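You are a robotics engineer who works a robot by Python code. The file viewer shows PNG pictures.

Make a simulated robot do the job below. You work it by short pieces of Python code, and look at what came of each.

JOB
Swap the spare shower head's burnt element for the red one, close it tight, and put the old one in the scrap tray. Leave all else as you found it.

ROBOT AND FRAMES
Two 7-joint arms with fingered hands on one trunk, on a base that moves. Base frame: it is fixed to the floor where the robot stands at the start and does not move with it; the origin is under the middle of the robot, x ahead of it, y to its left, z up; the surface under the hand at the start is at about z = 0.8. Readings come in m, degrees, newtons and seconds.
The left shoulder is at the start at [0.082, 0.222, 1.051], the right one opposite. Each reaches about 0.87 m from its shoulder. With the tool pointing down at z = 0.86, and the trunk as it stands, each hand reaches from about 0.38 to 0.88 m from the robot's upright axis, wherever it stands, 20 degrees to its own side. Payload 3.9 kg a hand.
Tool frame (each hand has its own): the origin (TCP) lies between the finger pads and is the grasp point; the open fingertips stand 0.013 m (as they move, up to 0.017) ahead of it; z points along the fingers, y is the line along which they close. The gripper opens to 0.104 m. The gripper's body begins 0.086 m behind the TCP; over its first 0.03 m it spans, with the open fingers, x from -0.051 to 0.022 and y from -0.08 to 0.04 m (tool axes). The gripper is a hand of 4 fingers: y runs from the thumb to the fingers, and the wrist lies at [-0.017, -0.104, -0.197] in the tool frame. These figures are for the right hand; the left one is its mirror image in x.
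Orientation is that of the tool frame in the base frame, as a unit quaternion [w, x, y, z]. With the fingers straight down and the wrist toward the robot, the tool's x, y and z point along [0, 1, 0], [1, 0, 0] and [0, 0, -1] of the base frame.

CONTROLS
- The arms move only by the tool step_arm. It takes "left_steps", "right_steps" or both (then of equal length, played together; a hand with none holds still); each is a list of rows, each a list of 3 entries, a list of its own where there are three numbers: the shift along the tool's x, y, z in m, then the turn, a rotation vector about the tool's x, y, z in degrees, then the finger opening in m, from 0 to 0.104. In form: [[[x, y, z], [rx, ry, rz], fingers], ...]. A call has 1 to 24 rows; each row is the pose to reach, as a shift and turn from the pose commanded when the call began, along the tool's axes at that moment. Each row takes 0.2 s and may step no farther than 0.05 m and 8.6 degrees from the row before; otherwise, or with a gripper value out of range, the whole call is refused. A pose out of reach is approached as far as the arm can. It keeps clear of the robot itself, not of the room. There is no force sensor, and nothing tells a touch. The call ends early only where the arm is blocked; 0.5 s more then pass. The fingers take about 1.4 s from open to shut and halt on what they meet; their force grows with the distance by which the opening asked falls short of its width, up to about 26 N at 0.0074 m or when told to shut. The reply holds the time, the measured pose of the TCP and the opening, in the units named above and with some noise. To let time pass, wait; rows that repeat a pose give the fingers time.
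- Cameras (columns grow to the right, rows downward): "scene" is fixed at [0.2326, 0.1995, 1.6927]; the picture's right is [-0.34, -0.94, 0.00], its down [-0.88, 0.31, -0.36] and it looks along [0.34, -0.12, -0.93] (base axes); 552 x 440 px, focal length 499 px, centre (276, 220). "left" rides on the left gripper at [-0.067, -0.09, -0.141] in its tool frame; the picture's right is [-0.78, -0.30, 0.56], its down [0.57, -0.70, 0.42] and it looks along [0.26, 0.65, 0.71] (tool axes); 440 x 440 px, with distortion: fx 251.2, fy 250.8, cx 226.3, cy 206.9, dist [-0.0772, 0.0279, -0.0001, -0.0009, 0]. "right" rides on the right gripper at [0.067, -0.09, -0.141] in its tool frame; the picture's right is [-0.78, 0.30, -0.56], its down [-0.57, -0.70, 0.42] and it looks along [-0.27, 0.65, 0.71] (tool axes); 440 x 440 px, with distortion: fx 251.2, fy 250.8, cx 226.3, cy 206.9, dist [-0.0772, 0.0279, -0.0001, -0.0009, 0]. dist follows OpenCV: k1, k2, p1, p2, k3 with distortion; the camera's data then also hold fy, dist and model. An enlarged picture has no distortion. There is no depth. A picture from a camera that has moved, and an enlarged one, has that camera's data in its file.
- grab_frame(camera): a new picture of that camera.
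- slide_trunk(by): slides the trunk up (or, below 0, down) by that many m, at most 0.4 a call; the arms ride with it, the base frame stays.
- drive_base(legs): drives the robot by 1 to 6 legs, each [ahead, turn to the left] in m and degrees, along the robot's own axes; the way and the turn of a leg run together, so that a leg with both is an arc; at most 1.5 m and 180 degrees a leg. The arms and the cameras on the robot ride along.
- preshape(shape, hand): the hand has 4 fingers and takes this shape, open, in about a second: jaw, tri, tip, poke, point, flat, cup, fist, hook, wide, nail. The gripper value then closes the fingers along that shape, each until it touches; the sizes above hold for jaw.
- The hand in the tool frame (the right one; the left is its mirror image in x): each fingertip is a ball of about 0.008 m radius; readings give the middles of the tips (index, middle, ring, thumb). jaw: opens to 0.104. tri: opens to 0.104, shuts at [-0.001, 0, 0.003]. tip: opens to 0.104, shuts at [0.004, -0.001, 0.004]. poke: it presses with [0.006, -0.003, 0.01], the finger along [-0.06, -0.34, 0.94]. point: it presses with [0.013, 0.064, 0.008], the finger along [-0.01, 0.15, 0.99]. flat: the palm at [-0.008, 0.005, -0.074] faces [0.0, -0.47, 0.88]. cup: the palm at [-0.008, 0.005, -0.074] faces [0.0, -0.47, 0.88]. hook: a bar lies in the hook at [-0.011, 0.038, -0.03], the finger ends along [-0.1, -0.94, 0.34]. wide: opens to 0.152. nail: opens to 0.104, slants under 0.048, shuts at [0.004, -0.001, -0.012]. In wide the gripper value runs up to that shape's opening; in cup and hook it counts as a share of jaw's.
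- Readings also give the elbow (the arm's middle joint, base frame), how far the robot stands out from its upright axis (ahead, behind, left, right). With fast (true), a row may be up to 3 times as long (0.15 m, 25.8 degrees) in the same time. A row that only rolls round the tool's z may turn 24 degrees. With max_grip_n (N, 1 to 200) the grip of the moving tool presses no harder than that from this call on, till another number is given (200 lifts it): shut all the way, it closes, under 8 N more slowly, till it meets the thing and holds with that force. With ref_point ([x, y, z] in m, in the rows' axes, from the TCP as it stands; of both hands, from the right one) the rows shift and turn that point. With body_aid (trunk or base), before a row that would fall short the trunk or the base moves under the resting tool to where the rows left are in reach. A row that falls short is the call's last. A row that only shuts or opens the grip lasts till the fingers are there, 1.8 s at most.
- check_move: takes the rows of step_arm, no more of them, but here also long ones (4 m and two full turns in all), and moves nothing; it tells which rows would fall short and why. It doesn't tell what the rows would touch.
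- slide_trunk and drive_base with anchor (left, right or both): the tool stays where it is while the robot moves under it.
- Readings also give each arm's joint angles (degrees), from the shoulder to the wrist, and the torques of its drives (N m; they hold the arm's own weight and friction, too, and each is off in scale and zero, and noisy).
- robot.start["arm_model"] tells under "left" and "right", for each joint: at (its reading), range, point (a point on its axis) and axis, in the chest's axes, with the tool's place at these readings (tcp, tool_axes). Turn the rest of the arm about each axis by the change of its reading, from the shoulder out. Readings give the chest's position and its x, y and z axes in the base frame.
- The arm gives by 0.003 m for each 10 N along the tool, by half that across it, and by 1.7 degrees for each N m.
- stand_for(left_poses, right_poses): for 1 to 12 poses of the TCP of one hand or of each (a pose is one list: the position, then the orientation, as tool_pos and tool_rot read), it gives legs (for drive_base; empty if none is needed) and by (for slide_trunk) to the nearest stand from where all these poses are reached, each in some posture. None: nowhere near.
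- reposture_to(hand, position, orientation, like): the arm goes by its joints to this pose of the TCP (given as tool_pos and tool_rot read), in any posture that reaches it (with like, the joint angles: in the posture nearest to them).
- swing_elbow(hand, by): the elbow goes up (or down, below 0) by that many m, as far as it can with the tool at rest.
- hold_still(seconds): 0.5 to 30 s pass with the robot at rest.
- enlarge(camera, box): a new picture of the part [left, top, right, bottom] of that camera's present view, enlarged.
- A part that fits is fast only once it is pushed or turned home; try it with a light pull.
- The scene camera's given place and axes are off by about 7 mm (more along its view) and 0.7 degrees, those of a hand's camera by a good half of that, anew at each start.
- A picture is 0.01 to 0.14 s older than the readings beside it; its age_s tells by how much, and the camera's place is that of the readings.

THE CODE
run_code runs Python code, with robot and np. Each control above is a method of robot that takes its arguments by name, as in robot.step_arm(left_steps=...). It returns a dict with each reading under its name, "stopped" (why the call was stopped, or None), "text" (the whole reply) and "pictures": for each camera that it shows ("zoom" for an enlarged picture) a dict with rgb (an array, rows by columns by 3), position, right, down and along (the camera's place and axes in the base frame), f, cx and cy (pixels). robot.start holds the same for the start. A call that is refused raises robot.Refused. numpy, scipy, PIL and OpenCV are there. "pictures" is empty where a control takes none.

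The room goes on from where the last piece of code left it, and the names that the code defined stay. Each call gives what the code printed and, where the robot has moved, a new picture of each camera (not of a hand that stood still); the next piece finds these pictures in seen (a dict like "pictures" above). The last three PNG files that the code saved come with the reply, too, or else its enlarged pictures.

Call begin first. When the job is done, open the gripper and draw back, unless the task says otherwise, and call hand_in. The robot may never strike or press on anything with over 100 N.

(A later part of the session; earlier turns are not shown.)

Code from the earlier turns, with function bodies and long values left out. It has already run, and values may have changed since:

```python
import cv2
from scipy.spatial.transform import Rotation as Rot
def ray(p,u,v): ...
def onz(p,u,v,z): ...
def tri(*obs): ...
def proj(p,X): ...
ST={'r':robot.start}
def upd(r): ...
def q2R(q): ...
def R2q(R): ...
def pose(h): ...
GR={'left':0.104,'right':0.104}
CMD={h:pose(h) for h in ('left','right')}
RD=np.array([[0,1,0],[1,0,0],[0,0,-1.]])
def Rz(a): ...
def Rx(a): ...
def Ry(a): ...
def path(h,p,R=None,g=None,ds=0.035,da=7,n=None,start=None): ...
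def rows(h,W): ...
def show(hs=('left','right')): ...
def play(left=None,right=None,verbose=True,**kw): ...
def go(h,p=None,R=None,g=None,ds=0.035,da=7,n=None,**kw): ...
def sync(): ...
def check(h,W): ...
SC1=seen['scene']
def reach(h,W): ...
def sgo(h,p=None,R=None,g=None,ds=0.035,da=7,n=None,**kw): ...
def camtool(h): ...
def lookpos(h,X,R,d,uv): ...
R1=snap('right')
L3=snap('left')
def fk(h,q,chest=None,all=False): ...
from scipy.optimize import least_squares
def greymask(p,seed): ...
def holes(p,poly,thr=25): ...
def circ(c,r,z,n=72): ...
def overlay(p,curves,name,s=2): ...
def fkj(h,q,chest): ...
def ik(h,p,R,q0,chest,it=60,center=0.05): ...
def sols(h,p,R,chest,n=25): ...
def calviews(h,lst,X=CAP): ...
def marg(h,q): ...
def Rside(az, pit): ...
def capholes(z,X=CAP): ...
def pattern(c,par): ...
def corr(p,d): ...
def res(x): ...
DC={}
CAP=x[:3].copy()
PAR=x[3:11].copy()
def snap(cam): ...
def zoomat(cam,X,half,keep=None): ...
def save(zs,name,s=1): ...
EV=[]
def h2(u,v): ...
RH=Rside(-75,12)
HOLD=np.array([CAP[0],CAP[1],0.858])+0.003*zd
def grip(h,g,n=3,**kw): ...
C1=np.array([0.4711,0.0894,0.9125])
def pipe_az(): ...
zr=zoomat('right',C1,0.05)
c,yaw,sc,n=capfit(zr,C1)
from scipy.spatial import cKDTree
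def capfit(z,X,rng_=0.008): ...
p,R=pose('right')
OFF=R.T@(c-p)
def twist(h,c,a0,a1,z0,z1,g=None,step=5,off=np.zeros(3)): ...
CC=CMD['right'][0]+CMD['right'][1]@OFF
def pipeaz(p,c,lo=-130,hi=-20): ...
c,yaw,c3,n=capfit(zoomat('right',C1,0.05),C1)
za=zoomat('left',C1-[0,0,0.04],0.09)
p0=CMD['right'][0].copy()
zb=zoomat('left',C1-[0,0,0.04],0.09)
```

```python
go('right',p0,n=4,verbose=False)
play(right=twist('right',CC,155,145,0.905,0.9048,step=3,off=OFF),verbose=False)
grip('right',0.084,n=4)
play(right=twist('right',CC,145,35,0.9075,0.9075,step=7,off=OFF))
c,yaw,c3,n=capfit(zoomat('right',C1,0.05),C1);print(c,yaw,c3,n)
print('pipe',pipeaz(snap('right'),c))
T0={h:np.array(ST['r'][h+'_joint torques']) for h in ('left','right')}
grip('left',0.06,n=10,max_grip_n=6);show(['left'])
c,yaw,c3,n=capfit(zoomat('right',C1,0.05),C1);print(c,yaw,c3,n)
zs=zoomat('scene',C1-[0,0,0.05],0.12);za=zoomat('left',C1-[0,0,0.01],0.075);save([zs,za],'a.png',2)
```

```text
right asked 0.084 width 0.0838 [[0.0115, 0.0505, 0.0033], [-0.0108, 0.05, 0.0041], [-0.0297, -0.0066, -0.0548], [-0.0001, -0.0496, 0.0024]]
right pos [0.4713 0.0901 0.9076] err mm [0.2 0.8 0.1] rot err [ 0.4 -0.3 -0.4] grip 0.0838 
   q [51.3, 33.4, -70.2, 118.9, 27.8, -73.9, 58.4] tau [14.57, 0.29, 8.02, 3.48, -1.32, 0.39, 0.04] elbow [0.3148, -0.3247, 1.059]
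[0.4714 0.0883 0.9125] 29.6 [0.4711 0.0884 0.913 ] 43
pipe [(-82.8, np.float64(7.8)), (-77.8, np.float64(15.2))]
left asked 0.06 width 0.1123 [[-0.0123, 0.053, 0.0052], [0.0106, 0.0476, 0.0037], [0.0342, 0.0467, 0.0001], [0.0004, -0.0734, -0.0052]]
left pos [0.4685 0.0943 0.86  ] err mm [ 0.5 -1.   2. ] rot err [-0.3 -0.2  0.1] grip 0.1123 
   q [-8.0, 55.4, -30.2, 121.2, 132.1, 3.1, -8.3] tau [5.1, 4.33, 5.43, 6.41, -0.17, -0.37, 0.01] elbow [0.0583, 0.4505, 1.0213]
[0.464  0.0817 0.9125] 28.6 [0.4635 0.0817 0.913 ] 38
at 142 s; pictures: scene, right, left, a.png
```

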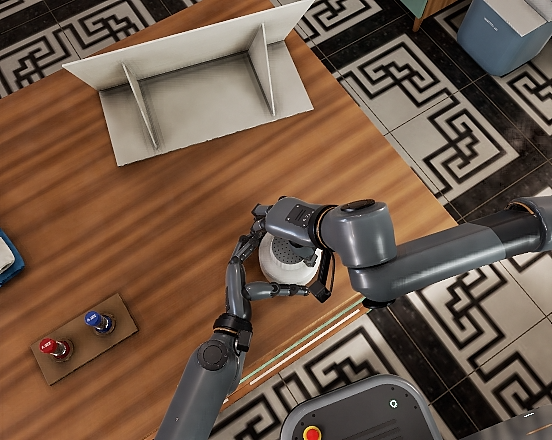

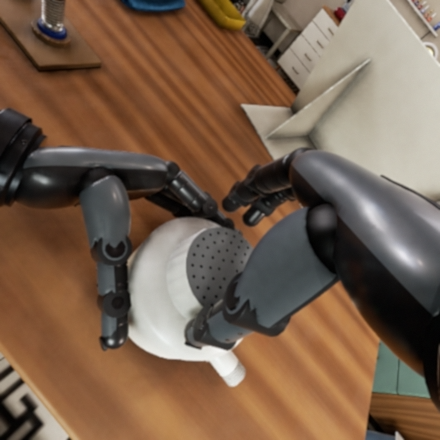

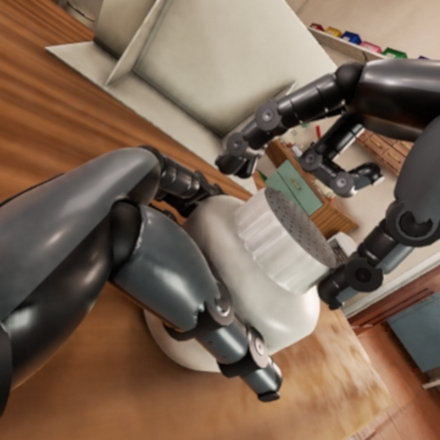

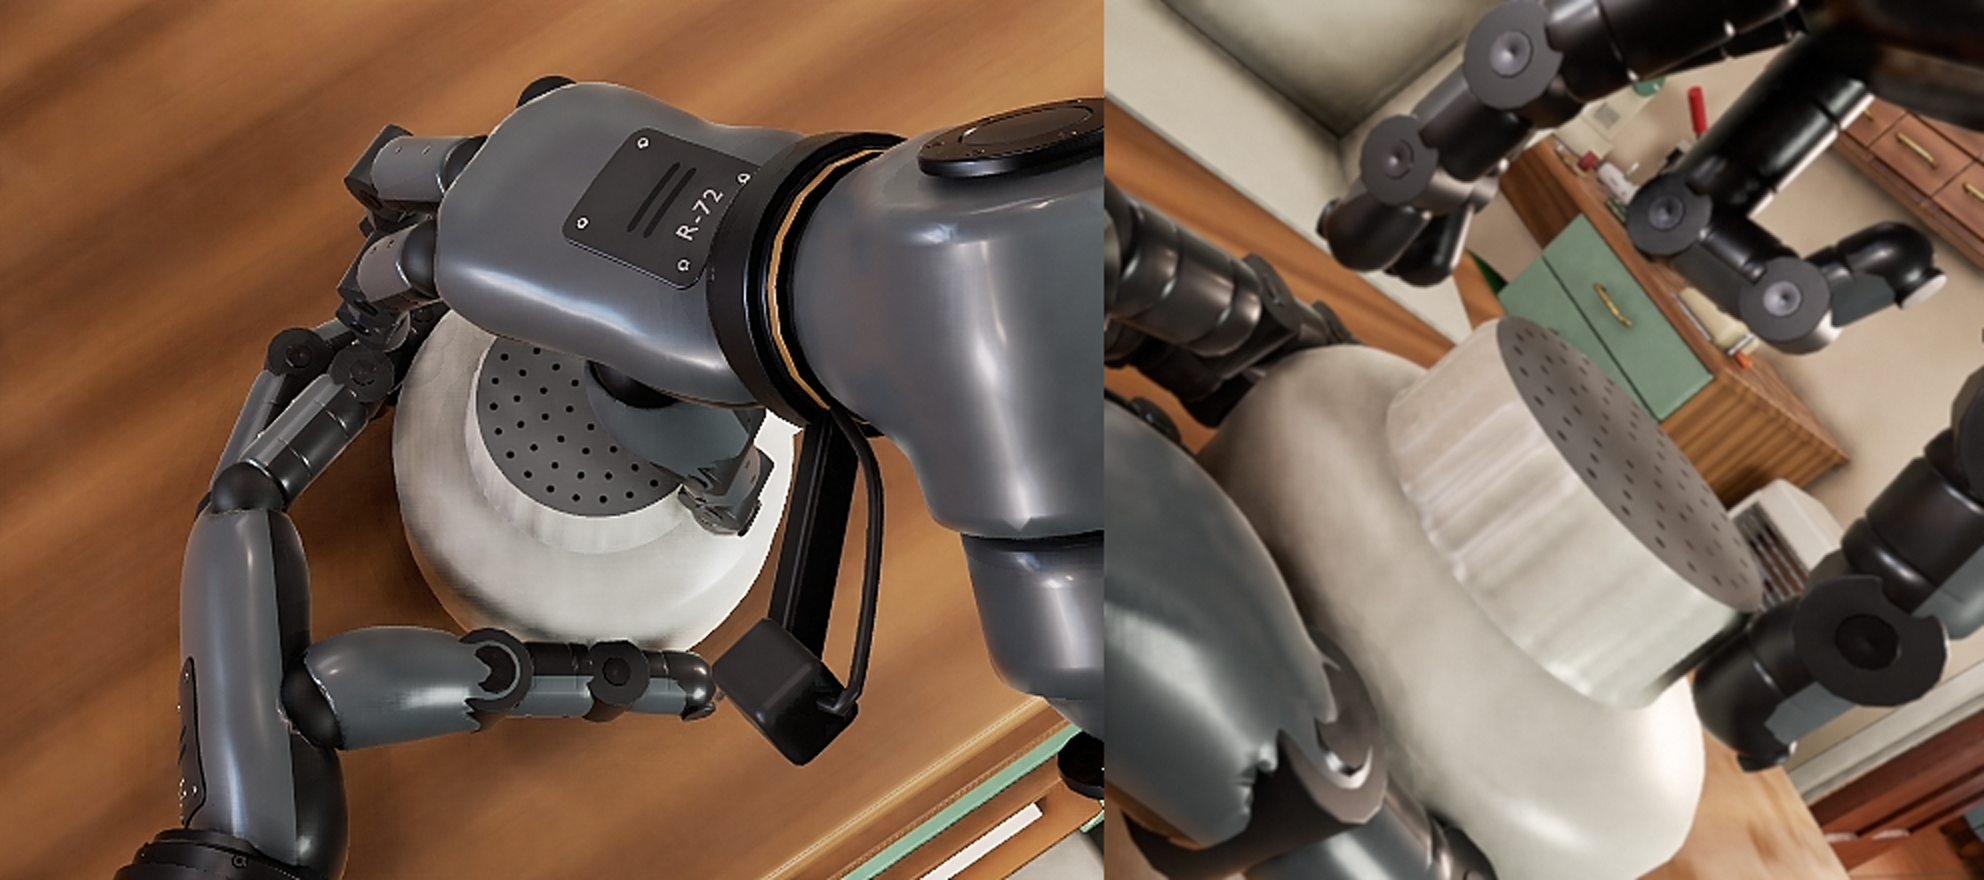

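```python
grip('left',0.135,n=5,max_grip_n=200)
c,yaw,c3,n=capfit(zoomat('right',c,0.05),c);print(c,yaw,c3,n)
sgo('right',[c[0],c[1],0.9048],Rz(35)@RD,ds=0.004,verbose=False)
for g in (0.07,0.06,0.045): grip('right',g)
CC=np.array([0.4715,0.0880,0.9135])
sgo('right',[CC[0],CC[1],0.9055],Rz(35)@RD,ds=0.003)
c,yaw,c3,n=capfit(zoomat('right',CC,0.05),CC);print(c,yaw,c3,n)
p,R=pose('right');OFF=R.T@(c-p);OFF[2]=0;print(OFF)
sgo('right',np.array([CC[0],CC[1],0.9048])-R@OFF,Rz(35)@RD,ds=0.003,verbose=False)
for g in (0.12,0.11,0.102): grip('left',g)
show()
save([zoomat('right',CC-[0,0,0.03],0.11),zoomat('left',CC-[0,0,0.03],0.09)],'a.png',2)
```

```text
left asked 0.135 width 0.1196 [[-0.0137, 0.0744, -0.0065], [0.0109, 0.0752, -0.0062], [0.0359, 0.0747, -0.0088], [0.0006, -0.071, -0.0033]]
[0.466  0.0817 0.9125] 28.8 [0.4656 0.0818 0.913 ] 38
right asked 0.07 width 0.072 [[0.0106, 0.0429, 0.004], [-0.0106, 0.0423, 0.0042], [-0.0297, -0.0066, -0.0548], [0.0001, -0.0429, 0.0031]]
right asked 0.06 width 0.0616 [[0.0102, 0.0379, 0.0046], [-0.0104, 0.0365, 0.0032], [-0.0298, -0.0062, -0.0625], [0.0003, -0.0409, 0.0031]]
right asked 0.045 width 0.0554 [[0.0094, 0.0367, 0.0034], [-0.0104, 0.0365, 0.0032], [-0.0299, -0.0036, -0.0635], [-0.0006, -0.0391, 0.0031]]
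right pos [0.4714 0.0881 0.9045] err mm [-0.1  0.1 -1. ] rot err [ 0.1 -0.3 -0.2] grip 0.055 
   q [50.9, 33.6, -70.3, 118.9, 27.5, -73.6, 58.1] tau [15.01, 0.78, 9.32, 4.44, -1.57, 0.62, 0.08] elbow [0.3127, -0.3252, 1.0542]
[0.4715 0.0889 0.9135] 28.9 [0.4718 0.0889 0.9131] 43
[0.0006 0.0006 0.    ]
left asked 0.12 width 0.1213 [[-0.0139, 0.0672, -0.0024], [0.0114, 0.0681, -0.0008], [0.0364, 0.0678, -0.0036], [-0.0013, -0.0683, -0.0042]]
left asked 0.11 width 0.1088 [[-0.013, 0.0623, 0.0007], [0.0111, 0.0636, 0.0027], [0.0343, 0.0634, -0.0009], [-0.0008, -0.0635, -0.0012]]
left asked 0.102 width 0.1051 [[-0.0121, 0.0595, 0.0018], [0.0109, 0.0594, 0.0034], [0.034, 0.0548, 0.0004], [-0.0002, -0.0596, 0.0007]]
left pos [0.4685 0.0946 0.8602] err mm [ 0.5 -0.7  2.2] rot err [-0.4  0.   0.1] grip 0.1051 
   q [-7.9, 55.7, -30.2, 121.2, 132.3, 3.1, -8.1] tau [5.15, 4.07, 4.63, 6.59, -0.17, -0.83, -0.11] elbow [0.0614, 0.4518, 1.0218]
right pos [0.4715 0.0851 0.905 ] err mm [ 0.1 -2.1  0.2] rot err [ 0.2 -0.2 -0. ] grip 0.0545 
   q [50.8, 34.0, -70.3, 119.2, 27.6, -73.5, 57.8] tau [15.77, -0.27, 9.35, 4.78, -1.43, 1.14, 0.24] elbow [0.3105, -0.3286, 1.0581]
at 157 s; pictures: scene, right, left, a.png
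```

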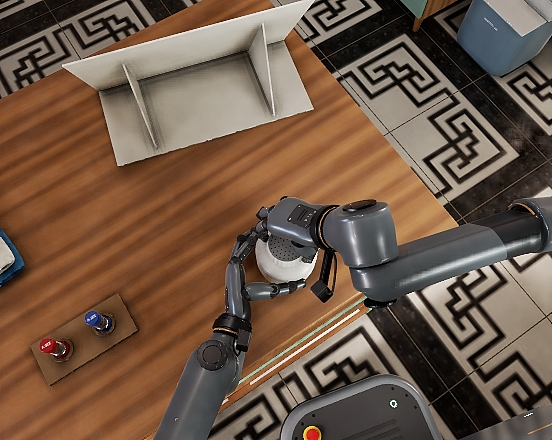

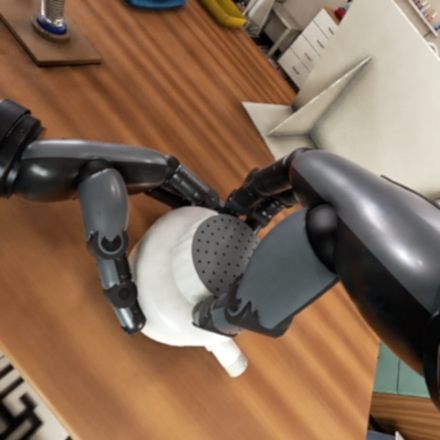

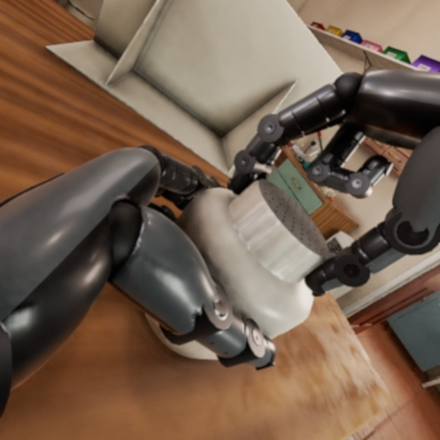

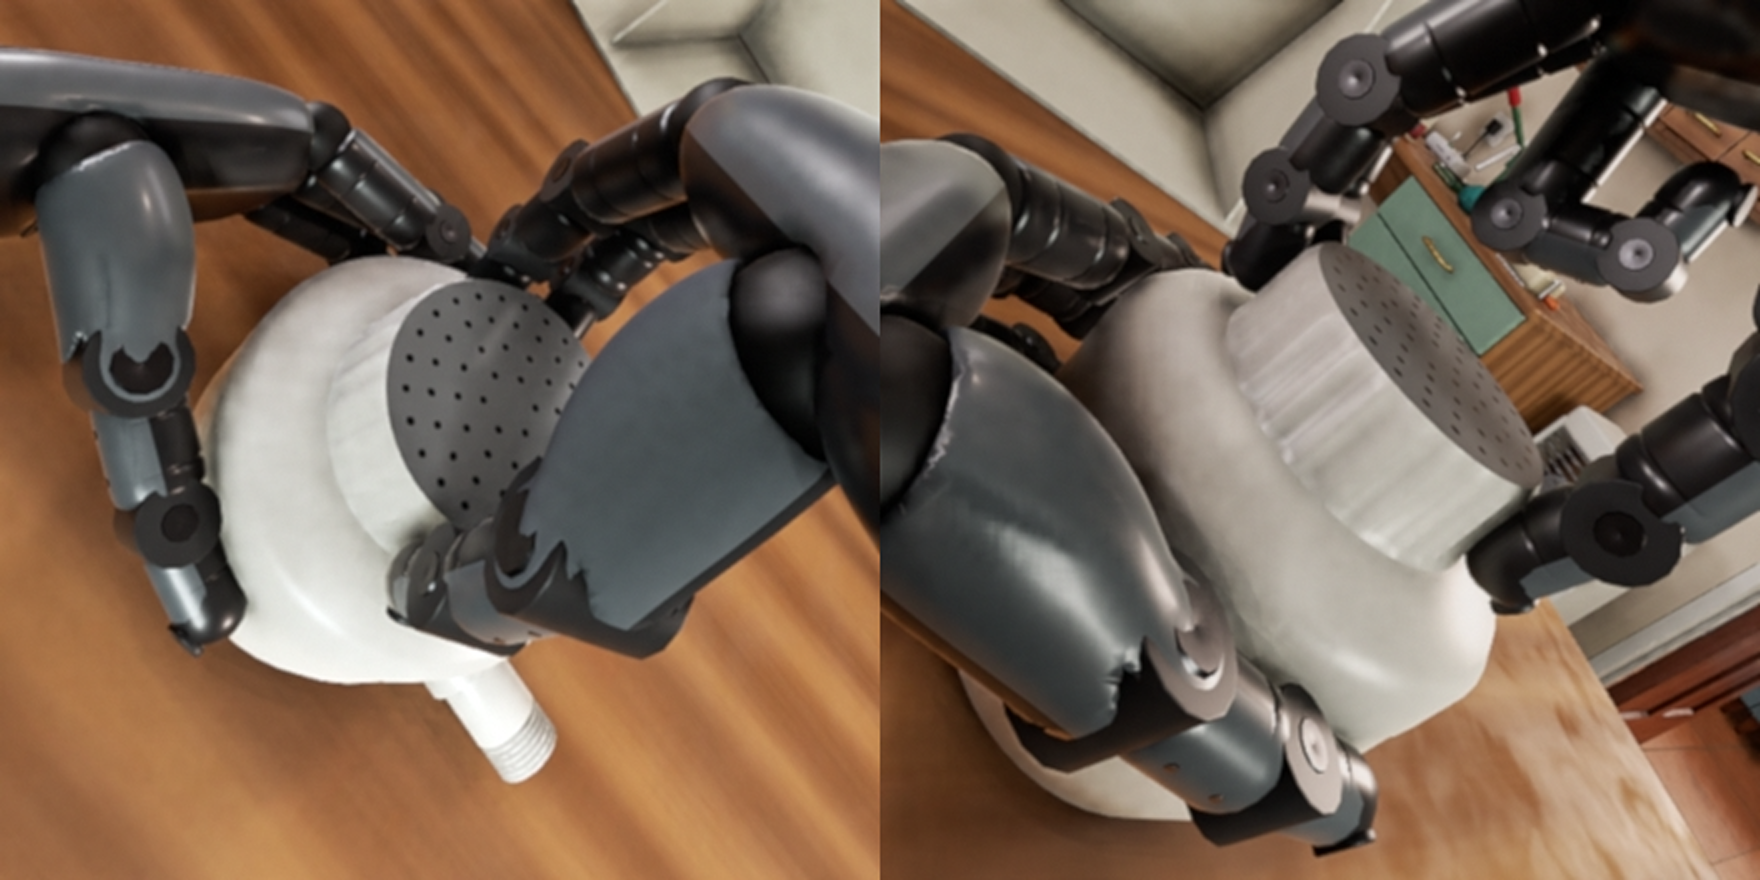

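```python
def state(X=None):
    X=CC if X is None else X
    z=zoomat('right',X,0.05);c,yaw,c3,n=capfit(z,X)
    pa=pipeaz(z['full'],c)
    e={h:np.round((pose(h)[0]-CMD[h][0])*1000,1) for h in CMD}
    er={h:np.round(Rot.from_matrix(pose(h)[1]@CMD[h][1].T).as_rotvec(degrees=True)[2],1) for h in CMD}
    print('cap',c[:2],'yaw',yaw,'3d',c3,n,'pipe',[(a[0],float(a[1])) for a in pa if a],'| errL',e['left'],er['left'],'errR',e['right'],er['right'],'w',ST['r']['left_grip_width'],ST['r']['right_grip_width'])
    return c,yaw,c3
CC[1]-=0.001
z0=0.9048
for a0,a1 in ((35,75),(75,115),(115,155)):
    play(right=twist('right',CC,a0,a1,z0,z0+0.0004,step=4,off=OFF),verbose=False);z0+=0.0004
    state()
save([zoomat('right',CC-[0,0,0.03],0.11),zoomat('left',CC-[0,0,0.03],0.09)],'a.png',2)
```

```text
cap [0.4733 0.0819] yaw 8.0 3d [0.4723 0.0811 0.9151] 42 pipe [(-81.2, 20.8), (-83.0, 15.8)] | errL [2.1 2.6 1.9] 0.7 errR [ 1.7 -2.6  0.4] -0.7 w 0.0903 0.0535
cap [0.4743 0.0831] yaw 47.0 3d [0.4742 0.0825 0.9142] 44 pipe [(-80.4, 16.5), (-80.4, 14.5)] | errL [2.2 1.4 0.3] 0.7 errR [-0.2 -0.9  0.5] -0.5 w 0.0969 0.0535
cap [0.4732 0.0833] yaw 26.9 3d [0.4729 0.0838 0.9129] 42 pipe [(-80.2, 16.2), (-79.9, 14.5)] | errL [2.4 1.6 0.6] 0.7 errR [-0.4 -0.7  0.5] -0.5 w 0.0965 0.0539
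at 164 s; pictures: scene, right, left, a.png
```

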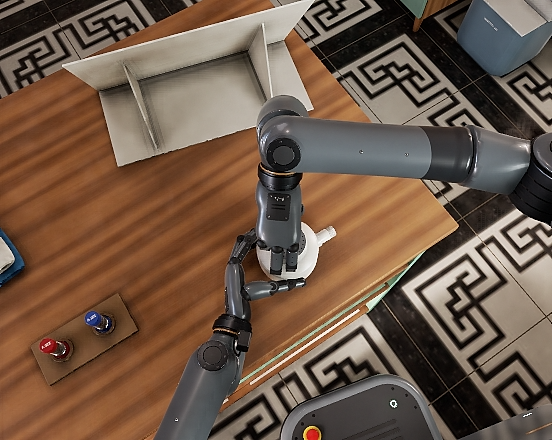

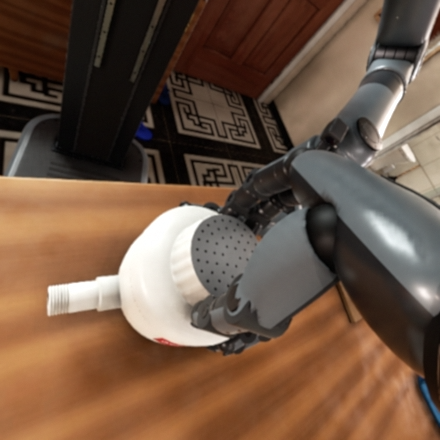

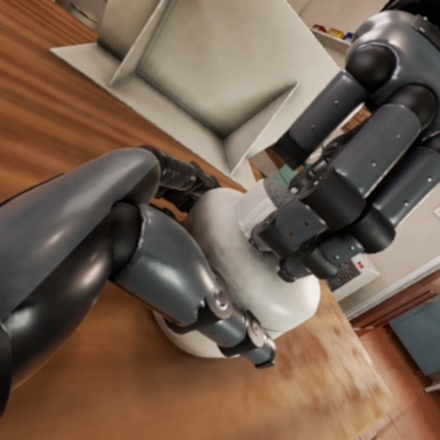

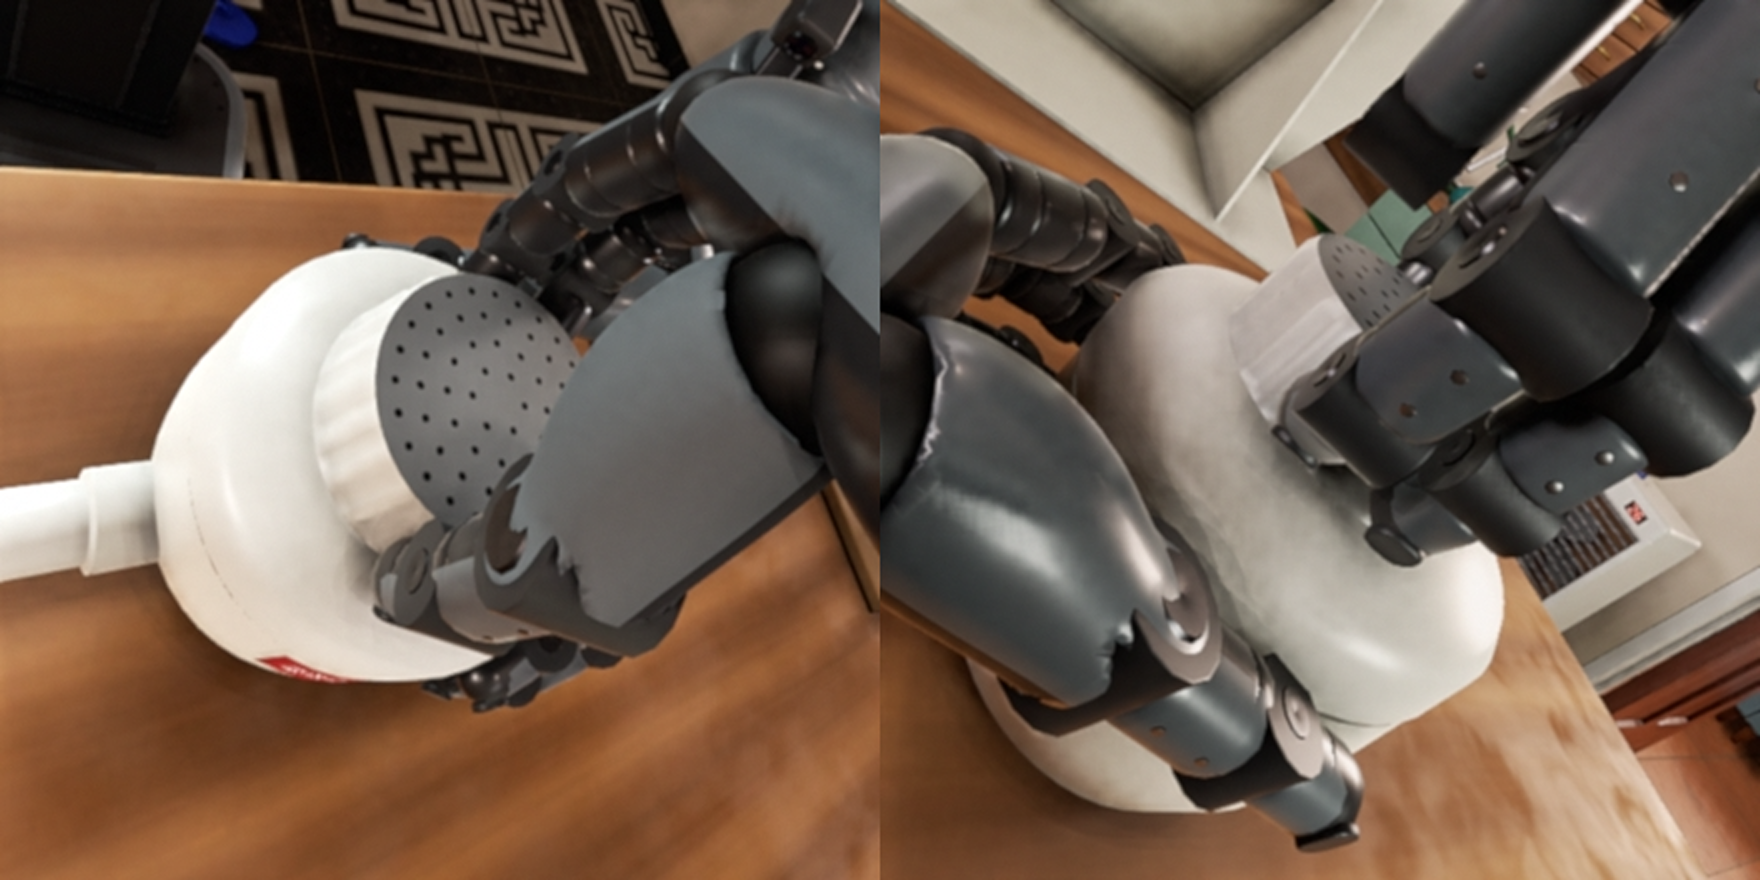

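```python
zr=zoomat('right',CC-[0,0,0.03],0.11);zl=zoomat('left',CC-[0,0,0.03],0.09)
def oncyl(p,u,v,c,r):
    o,d=ray(p,u,v);a=d[:2]@d[:2];b=(o[:2]-c[:2])@d[:2];cc=((o[:2]-c[:2])**2).sum()-r*r
    t=(-b-np.sqrt(max(b*b-a*cc,0)))/a;return o+t*d
c=np.array([0.4732,0.0833])
for uv in ((186,490),(215,590),(250,642)): print(oncyl(zr,*h2(*uv),c,0.053))
for uv in ((1340-880,720),(1385-880,726)): print(oncyl(zl,*h2(*uv),c,0.053))
grip('left',0.14,n=6)
c,yaw,c3=state()
cv_=[circ(c,0.053,z) for z in (0.87,0.86,0.85)]
zr=zoomat('right',CC-[0,0,0.04],0.08);zl=zoomat('left',CC-[0,0,0.05],0.08)
save([zr,zl],'a.png',2)
save([overlay(zr,cv_,'b.png'),overlay(zl,cv_,'b.png')],'b.png')
```

```text
[0.4839 0.0314 0.8574]
[0.5053 0.0411 0.8539]
[0.5162 0.0523 0.8472]
[0.4204 0.0792 0.8672]
[0.4237 0.0644 0.8658]
left asked 0.14 width 0.1397 [[-0.0141, 0.0768, -0.0087], [0.0106, 0.0779, -0.0082], [0.0372, 0.077, -0.0111], [-0.0001, -0.0781, -0.0102]]
cap [0.474  0.0852] yaw 29.2 3d [0.4742 0.0847 0.9141] 44 pipe [(-76.4, 16.0), (-76.6, 13.5)] | errL [1.8 0.8 1.1] 0.2 errR [ 0.5 -0.3 -0.6] -0.2 w 0.1397 0.0535
at 167 s; pictures: scene, left, a.png, b.png
```

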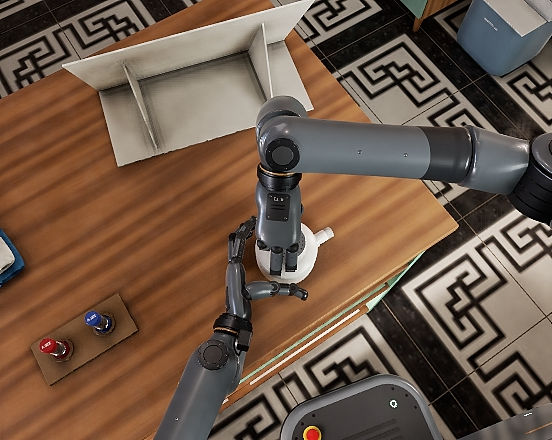

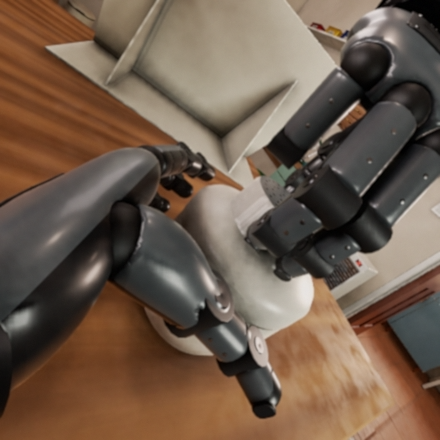

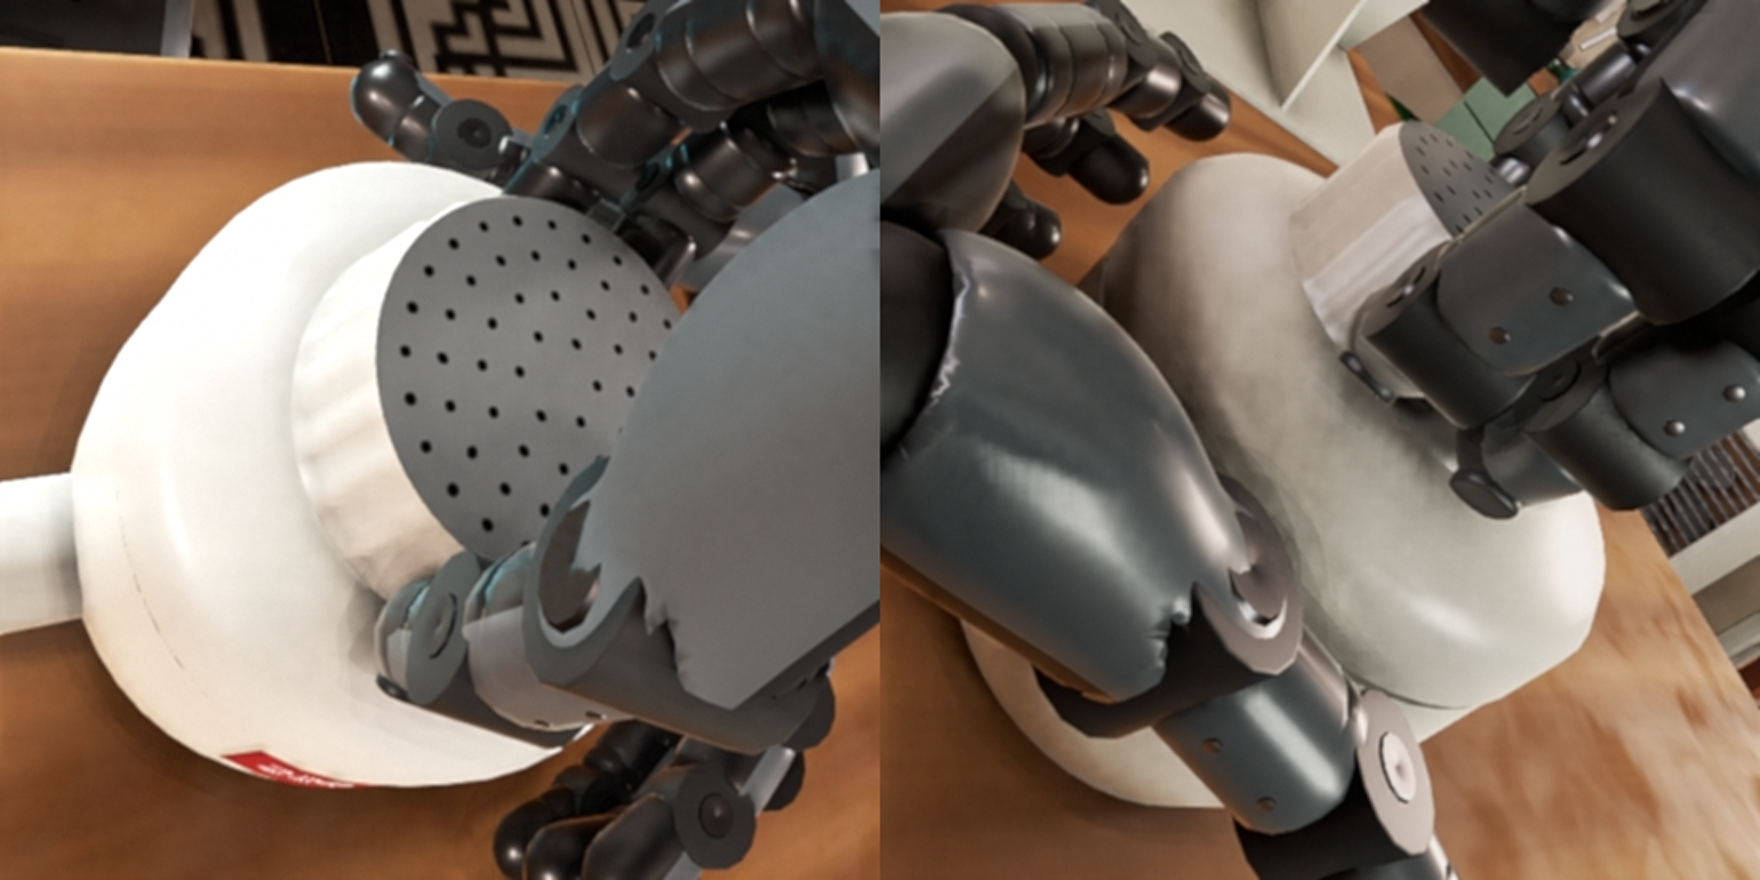

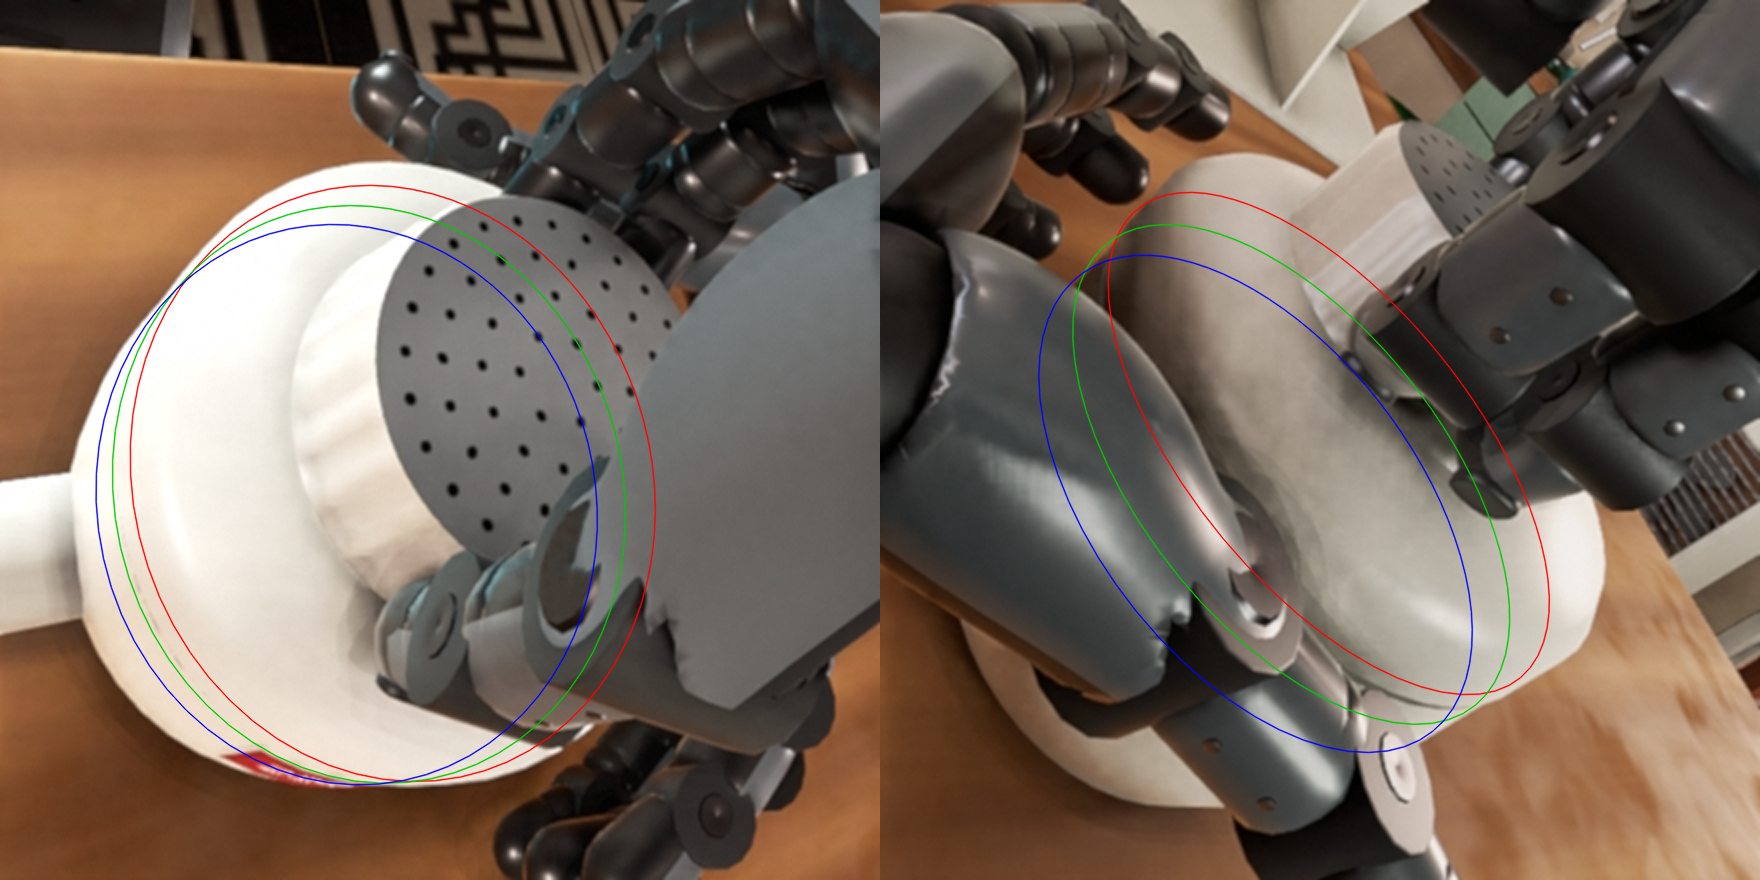

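```python
def ortho(p,xr,yr,z,res=0.001):
    xs=np.arange(*xr,res);ys=np.arange(*yr,res)
    X=np.stack(list(np.meshgrid(xs,ys,indexing='ij'))+[np.full((len(xs),len(ys)),z)],-1).reshape(-1,3)
    uv=proj(p,X).astype(np.float32).reshape(len(xs),len(ys),2)
    return cv2.remap(p['rgb'],uv[...,0],uv[...,1],cv2.INTER_LINEAR)[::-1,::-1]
def hp(im):
    g=cv2.cvtColor(im,cv2.COLOR_RGB2GRAY).astype(np.float32);g=cv2.GaussianBlur(g,(0,0),2)-cv2.GaussianBlur(g,(0,0),10);g=g[15:-15,15:-15];return (g-g.mean())/g.std()
A=corr(SC1,DC['scene']);B=corr(R1,DC['right']);Cc=corr(L3,DC['left'])
for nm,b,xr,yr in (('R1',B,(0.55,0.72),(0.12,0.30)),('L3',Cc,(0.55,0.72),(0.28,0.45)),('EV',EV[1]['full'],(0.52,0.64),(0.38,0.52))):
    zs=np.arange(0.785,0.815,0.001);sc=[(hp(ortho(A,xr,yr,z))*hp(ortho(b,xr,yr,z))).mean() for z in zs]
    print(nm,zs[np.argmax(sc)],max(sc))
za=zoomat('left',CC-[0,0,0.05],0.08)
p0=CMD['right'][0].copy()
go('right',p0+[0,0,0.006],n=4)
zb=zoomat('left',CC-[0,0,0.05],0.08)
save([za,zb],'a.png',2)
```

```text
R1 0.8 0.9063936
L3 0.811 0.98042
EV 0.798 0.28285867
right pos [0.4722 0.0863 0.9115] err mm [-0.1 -1.  -0.5] rot err [-0.1  0.1 -0.2] grip 0.0539 
   q [72.9, 20.2, -64.4, 76.9, 110.5, -90.8, -86.1] tau [20.24, 2.26, 9.8, 1.78, 0.22, -0.05, 0.08] elbow [0.3711, -0.2263, 1.1348]
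at 168 s; pictures: scene, right, a.png
```

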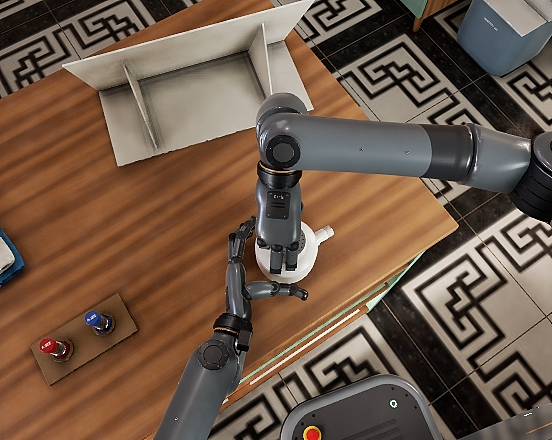

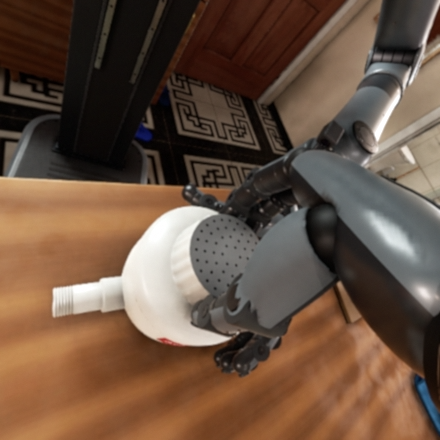

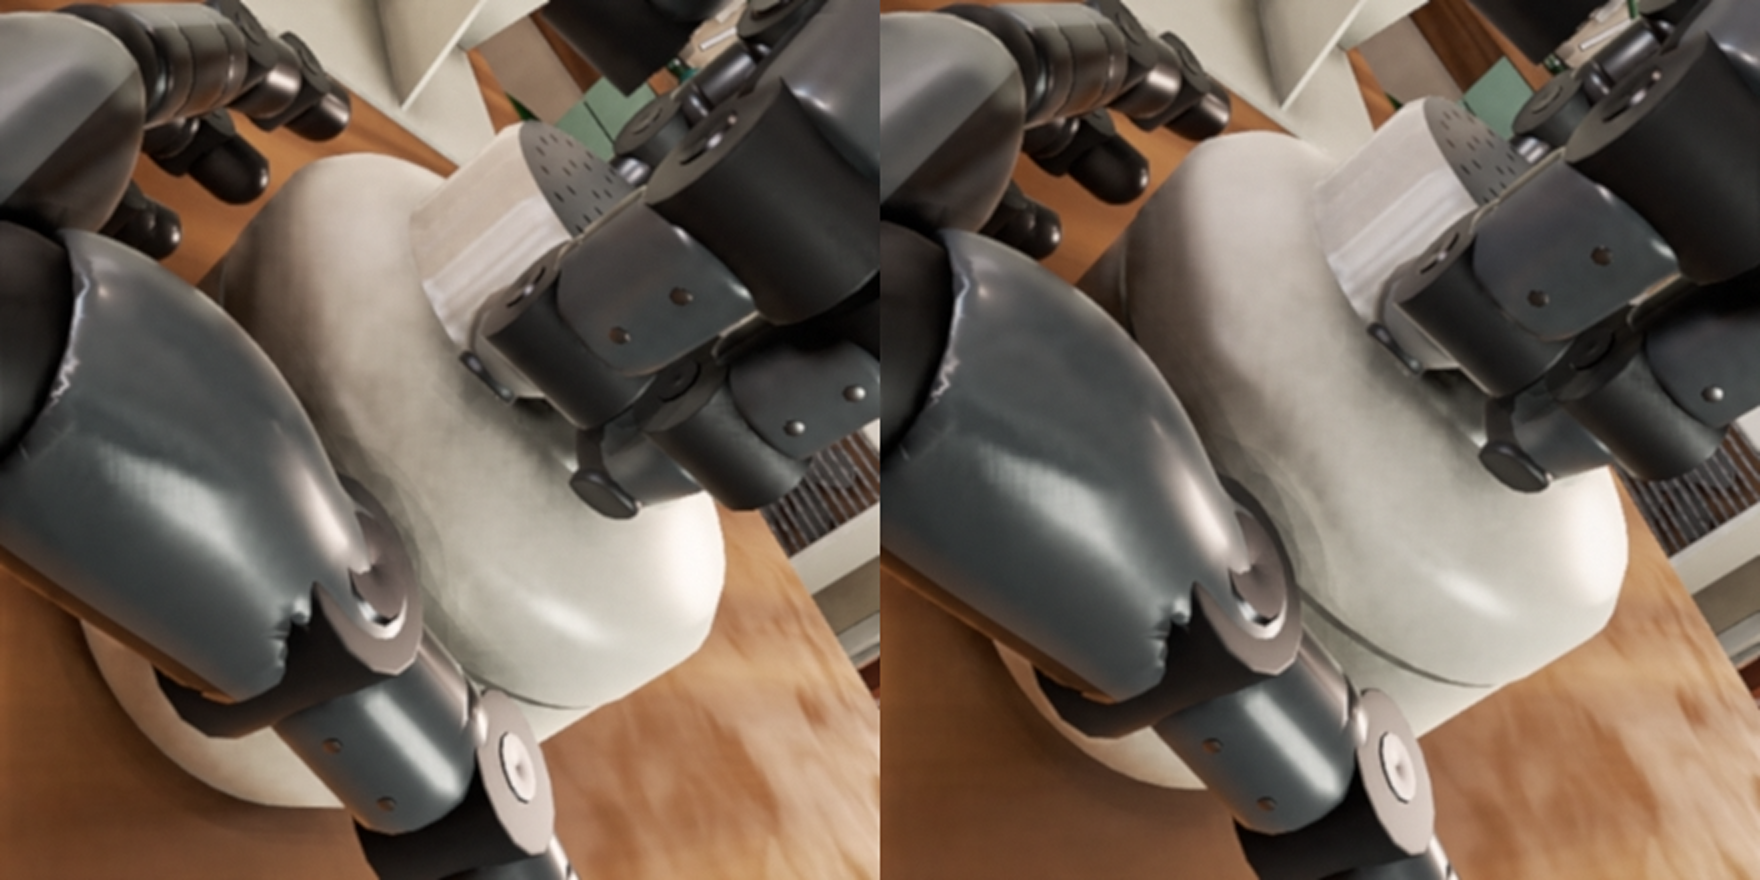

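```python
go('right',p0,n=4,verbose=False)
HOLD=np.array([HOLD[0],HOLD[1],0.8465])
go('left',HOLD,RH,n=5)
grip('right',0.084,n=4)
c,yaw,c3=state()
zr=zoomat('right',HOLD+[0.05,0.02,-0.02],0.07)
play(right=twist('right',c,155,35,0.908,0.908,step=7),verbose=False)
c,yaw,c3=state()
save([zr,zoomat('left',CC-[0,0,0.05],0.1)],'a.png',2)
```

```text
left pos [0.4694 0.0942 0.85  ] err mm [ 1.4 -1.1  3.5] rot err [-0.4 -0.1  0.1] grip 0.1397 
   q [-8.4, 53.6, -30.0, 119.9, 130.8, 2.0, -8.5] tau [5.34, 4.66, 5.35, 6.56, -0.22, -0.13, -0.08] elbow [0.0567, 0.4436, 1.0109]
right asked 0.084 width 0.0817 [[0.0111, 0.0488, 0.0042], [-0.0117, 0.0487, 0.0043], [-0.0309, -0.0074, -0.0538], [0.0007, -0.0502, 0.0019]]
cap [0.4741 0.085 ] yaw 28.5 3d [0.4744 0.0843 0.9145] 42 pipe [(-78.0, 16.2), (-78.0, 13.2)] | errL [ 1.5 -0.1  1.7] 0.3 errR [-0.7 -0.6  0.4] -0.2 w 0.1397 0.0817
cap [0.4754 0.0844] yaw 28.5 3d [0.4741 0.0845 0.9151] 41 pipe [(-83.6, 6.5), (-77.8, 15.8)] | errL [ 1.5 -0.1  1.7] 0.3 errR [-0.6  0.   0.4] 0.1 w 0.1397 0.0809
at 177 s; pictures: scene, right, left, a.png
```

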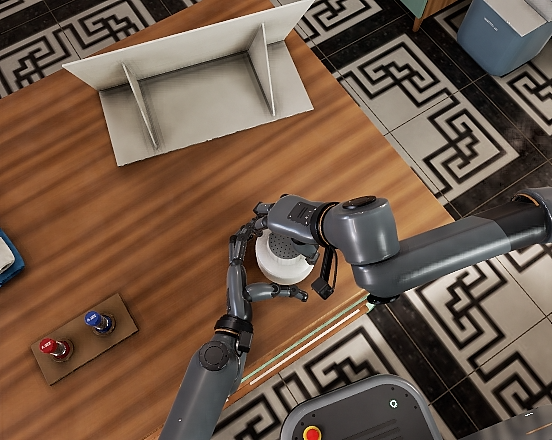

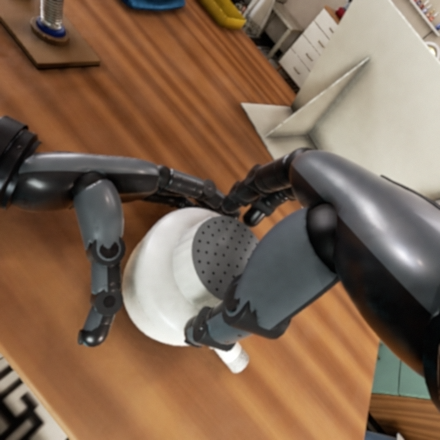

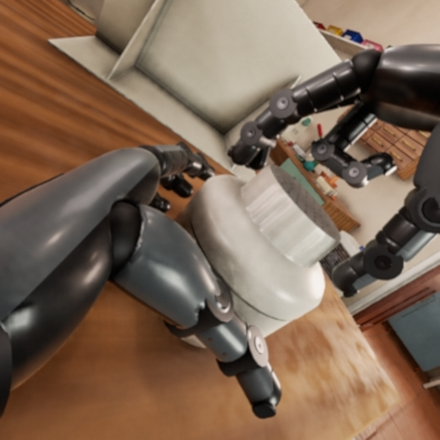

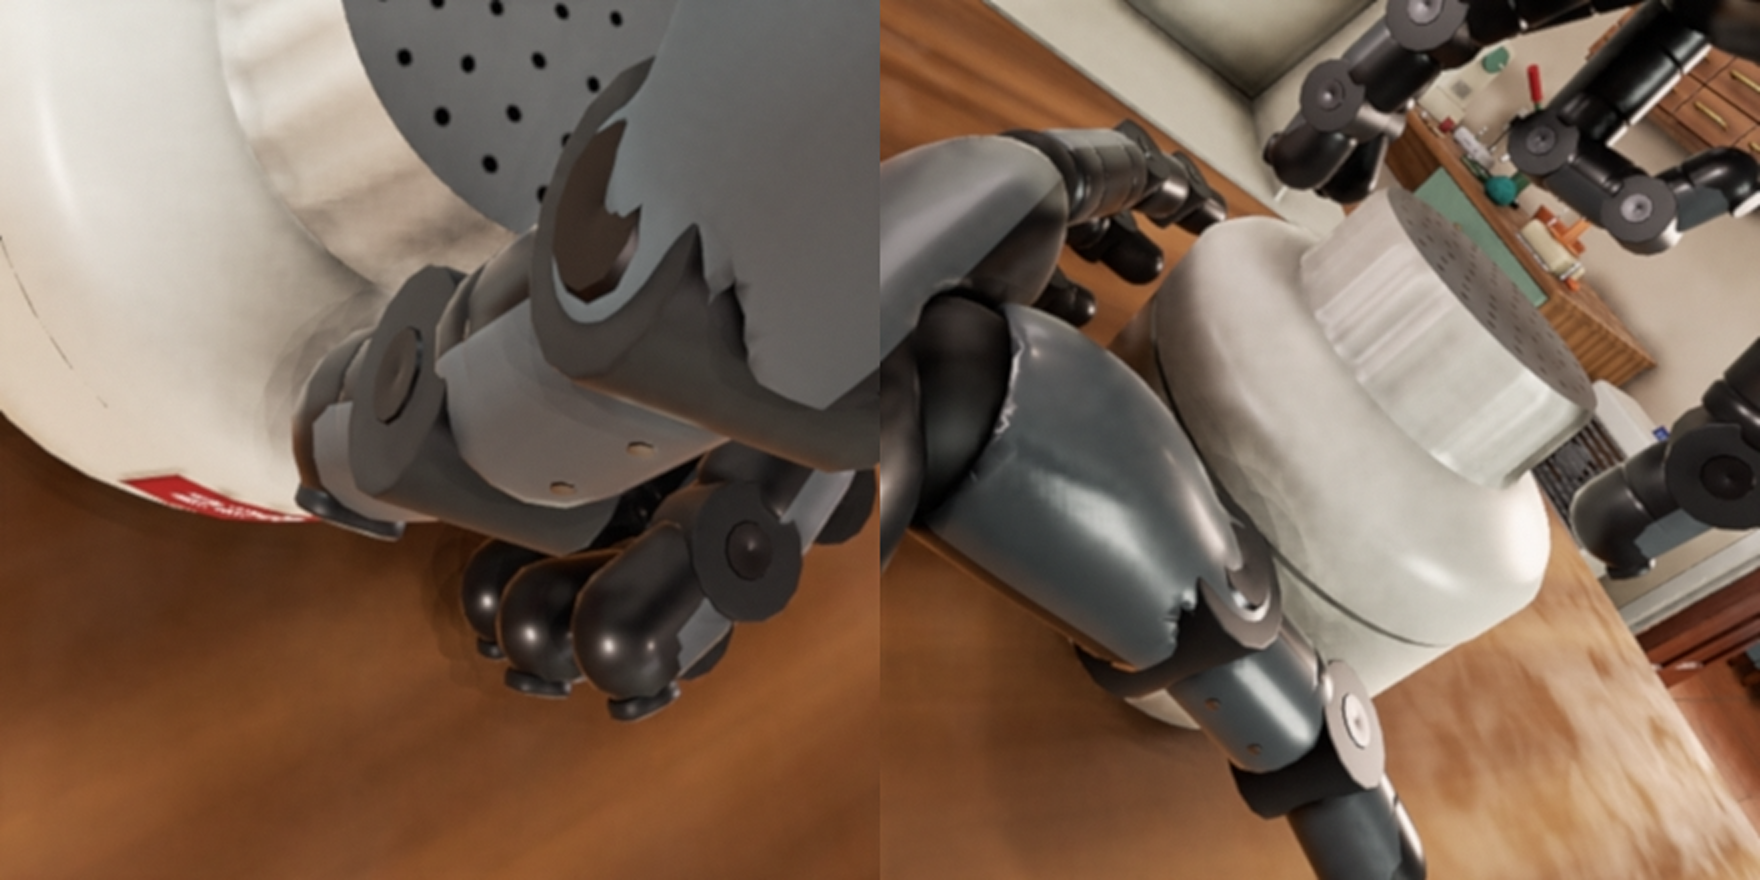

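```python
sgo('right',[c3[0],c3[1],0.906],Rz(35)@RD,ds=0.004,verbose=False)
for g in (0.07,0.06,0.045): grip('right',g)
CC=np.array([0.4720,0.0865,0.9145])
sgo('right',[CC[0],CC[1],0.9062],Rz(35)@RD,ds=0.003,verbose=False)
c,yaw,c3=state()
p,R=pose('right');OFF=R.T@(c-p);OFF[2]=0;print(OFF)
for g in (0.12,0.11,0.102): grip('left',g)
state()
z0=0.9062
for a0,a1 in ((35,75),(75,115),(115,155)):
    play(right=twist('right',CC,a0,a1,z0,z0+0.0004,step=4,off=OFF),verbose=False);z0+=0.0004
    state()
save([zoomat('right',CC-[0,0,0.03],0.11),zoomat('left',CC-[0,0,0.04],0.09)],'a.png',2)
```

```text
right asked 0.07 width 0.0688 [[0.0107, 0.0435, 0.0033], [-0.0111, 0.0434, 0.0044], [-0.0309, -0.0074, -0.0538], [-0.0003, -0.044, 0.003]]
right asked 0.06 width 0.0609 [[0.0101, 0.0375, 0.0048], [-0.0105, 0.0378, 0.004], [-0.0303, -0.0075, -0.06], [-0.0002, -0.0398, 0.0028]]
right asked 0.045 width 0.0547 [[0.0099, 0.0372, 0.0036], [-0.0105, 0.0368, 0.0046], [-0.0291, -0.0045, -0.0641], [-0.0012, -0.0381, 0.0029]]
cap [0.474 0.086] yaw 27.9 3d [0.4733 0.086  0.9152] 44 pipe [(-77.9, 17.0), (-77.5, 15.2)] | errL [ 1.6 -0.2  1.6] 0.3 errR [ 0.3 -1.3 -0.1] 0.1 w 0.1397 0.0547
[-0.0003  0.0018  0.    ]
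left asked 0.12 width 0.121 [[-0.0137, 0.0661, -0.0021], [0.0105, 0.067, -0.0007], [0.036, 0.0677, -0.0042], [-0.0005, -0.067, -0.0029]]
left asked 0.11 width 0.109 [[-0.013, 0.0627, 0.0012], [0.0106, 0.0628, 0.0019], [0.0351, 0.0629, -0.0006], [-0.0005, -0.0631, 0.0]]
left asked 0.102 width 0.0959 [[-0.013, 0.0624, 0.0023], [0.0105, 0.0595, 0.0039], [0.0343, 0.0551, 0.0004], [-0.0003, -0.0581, 0.0007]]
cap [0.473 0.086] yaw 27.0 3d [0.4725 0.086  0.915 ] 45 pipe [(-78.6, 18.0), (-78.5, 15.2)] | errL [ 1.7 -0.6  1.9] 0.3 errR [ 0.7 -1.4 -1.4] 0.1 w 0.0959 0.0549
cap [0.4705 0.0848] yaw 6.7 3d [0.4707 0.085  0.9141] 46 pipe [(-78.4, 17.5), (-78.5, 14.8)] | errL [ 1.6 -0.3  1.7] 0.5 errR [-2.4  0.2  0.3] -0.2 w 0.0956 0.054
cap [0.4712 0.0822] yaw 46.9 3d [0.4714 0.083  0.9135] 46 pipe [(-78.0, 16.2), (-78.0, 13.8)] | errL [ 1.9 -0.   3.1] 0.5 errR [-2.2 -0.6  0.8] 0.2 w 0.0952 0.0532
cap [0.4722 0.084 ] yaw 25.6 3d [0.4726 0.0831 0.9156] 45 pipe [(-78.0, 16.2), (-78.0, 13.8)] | errL [1.7 0.3 3.2] 0.4 errR [-1.5 -0.4  1. ] -0.1 w 0.0993 0.0535
at 193 s; pictures: scene, right, left, a.png
```

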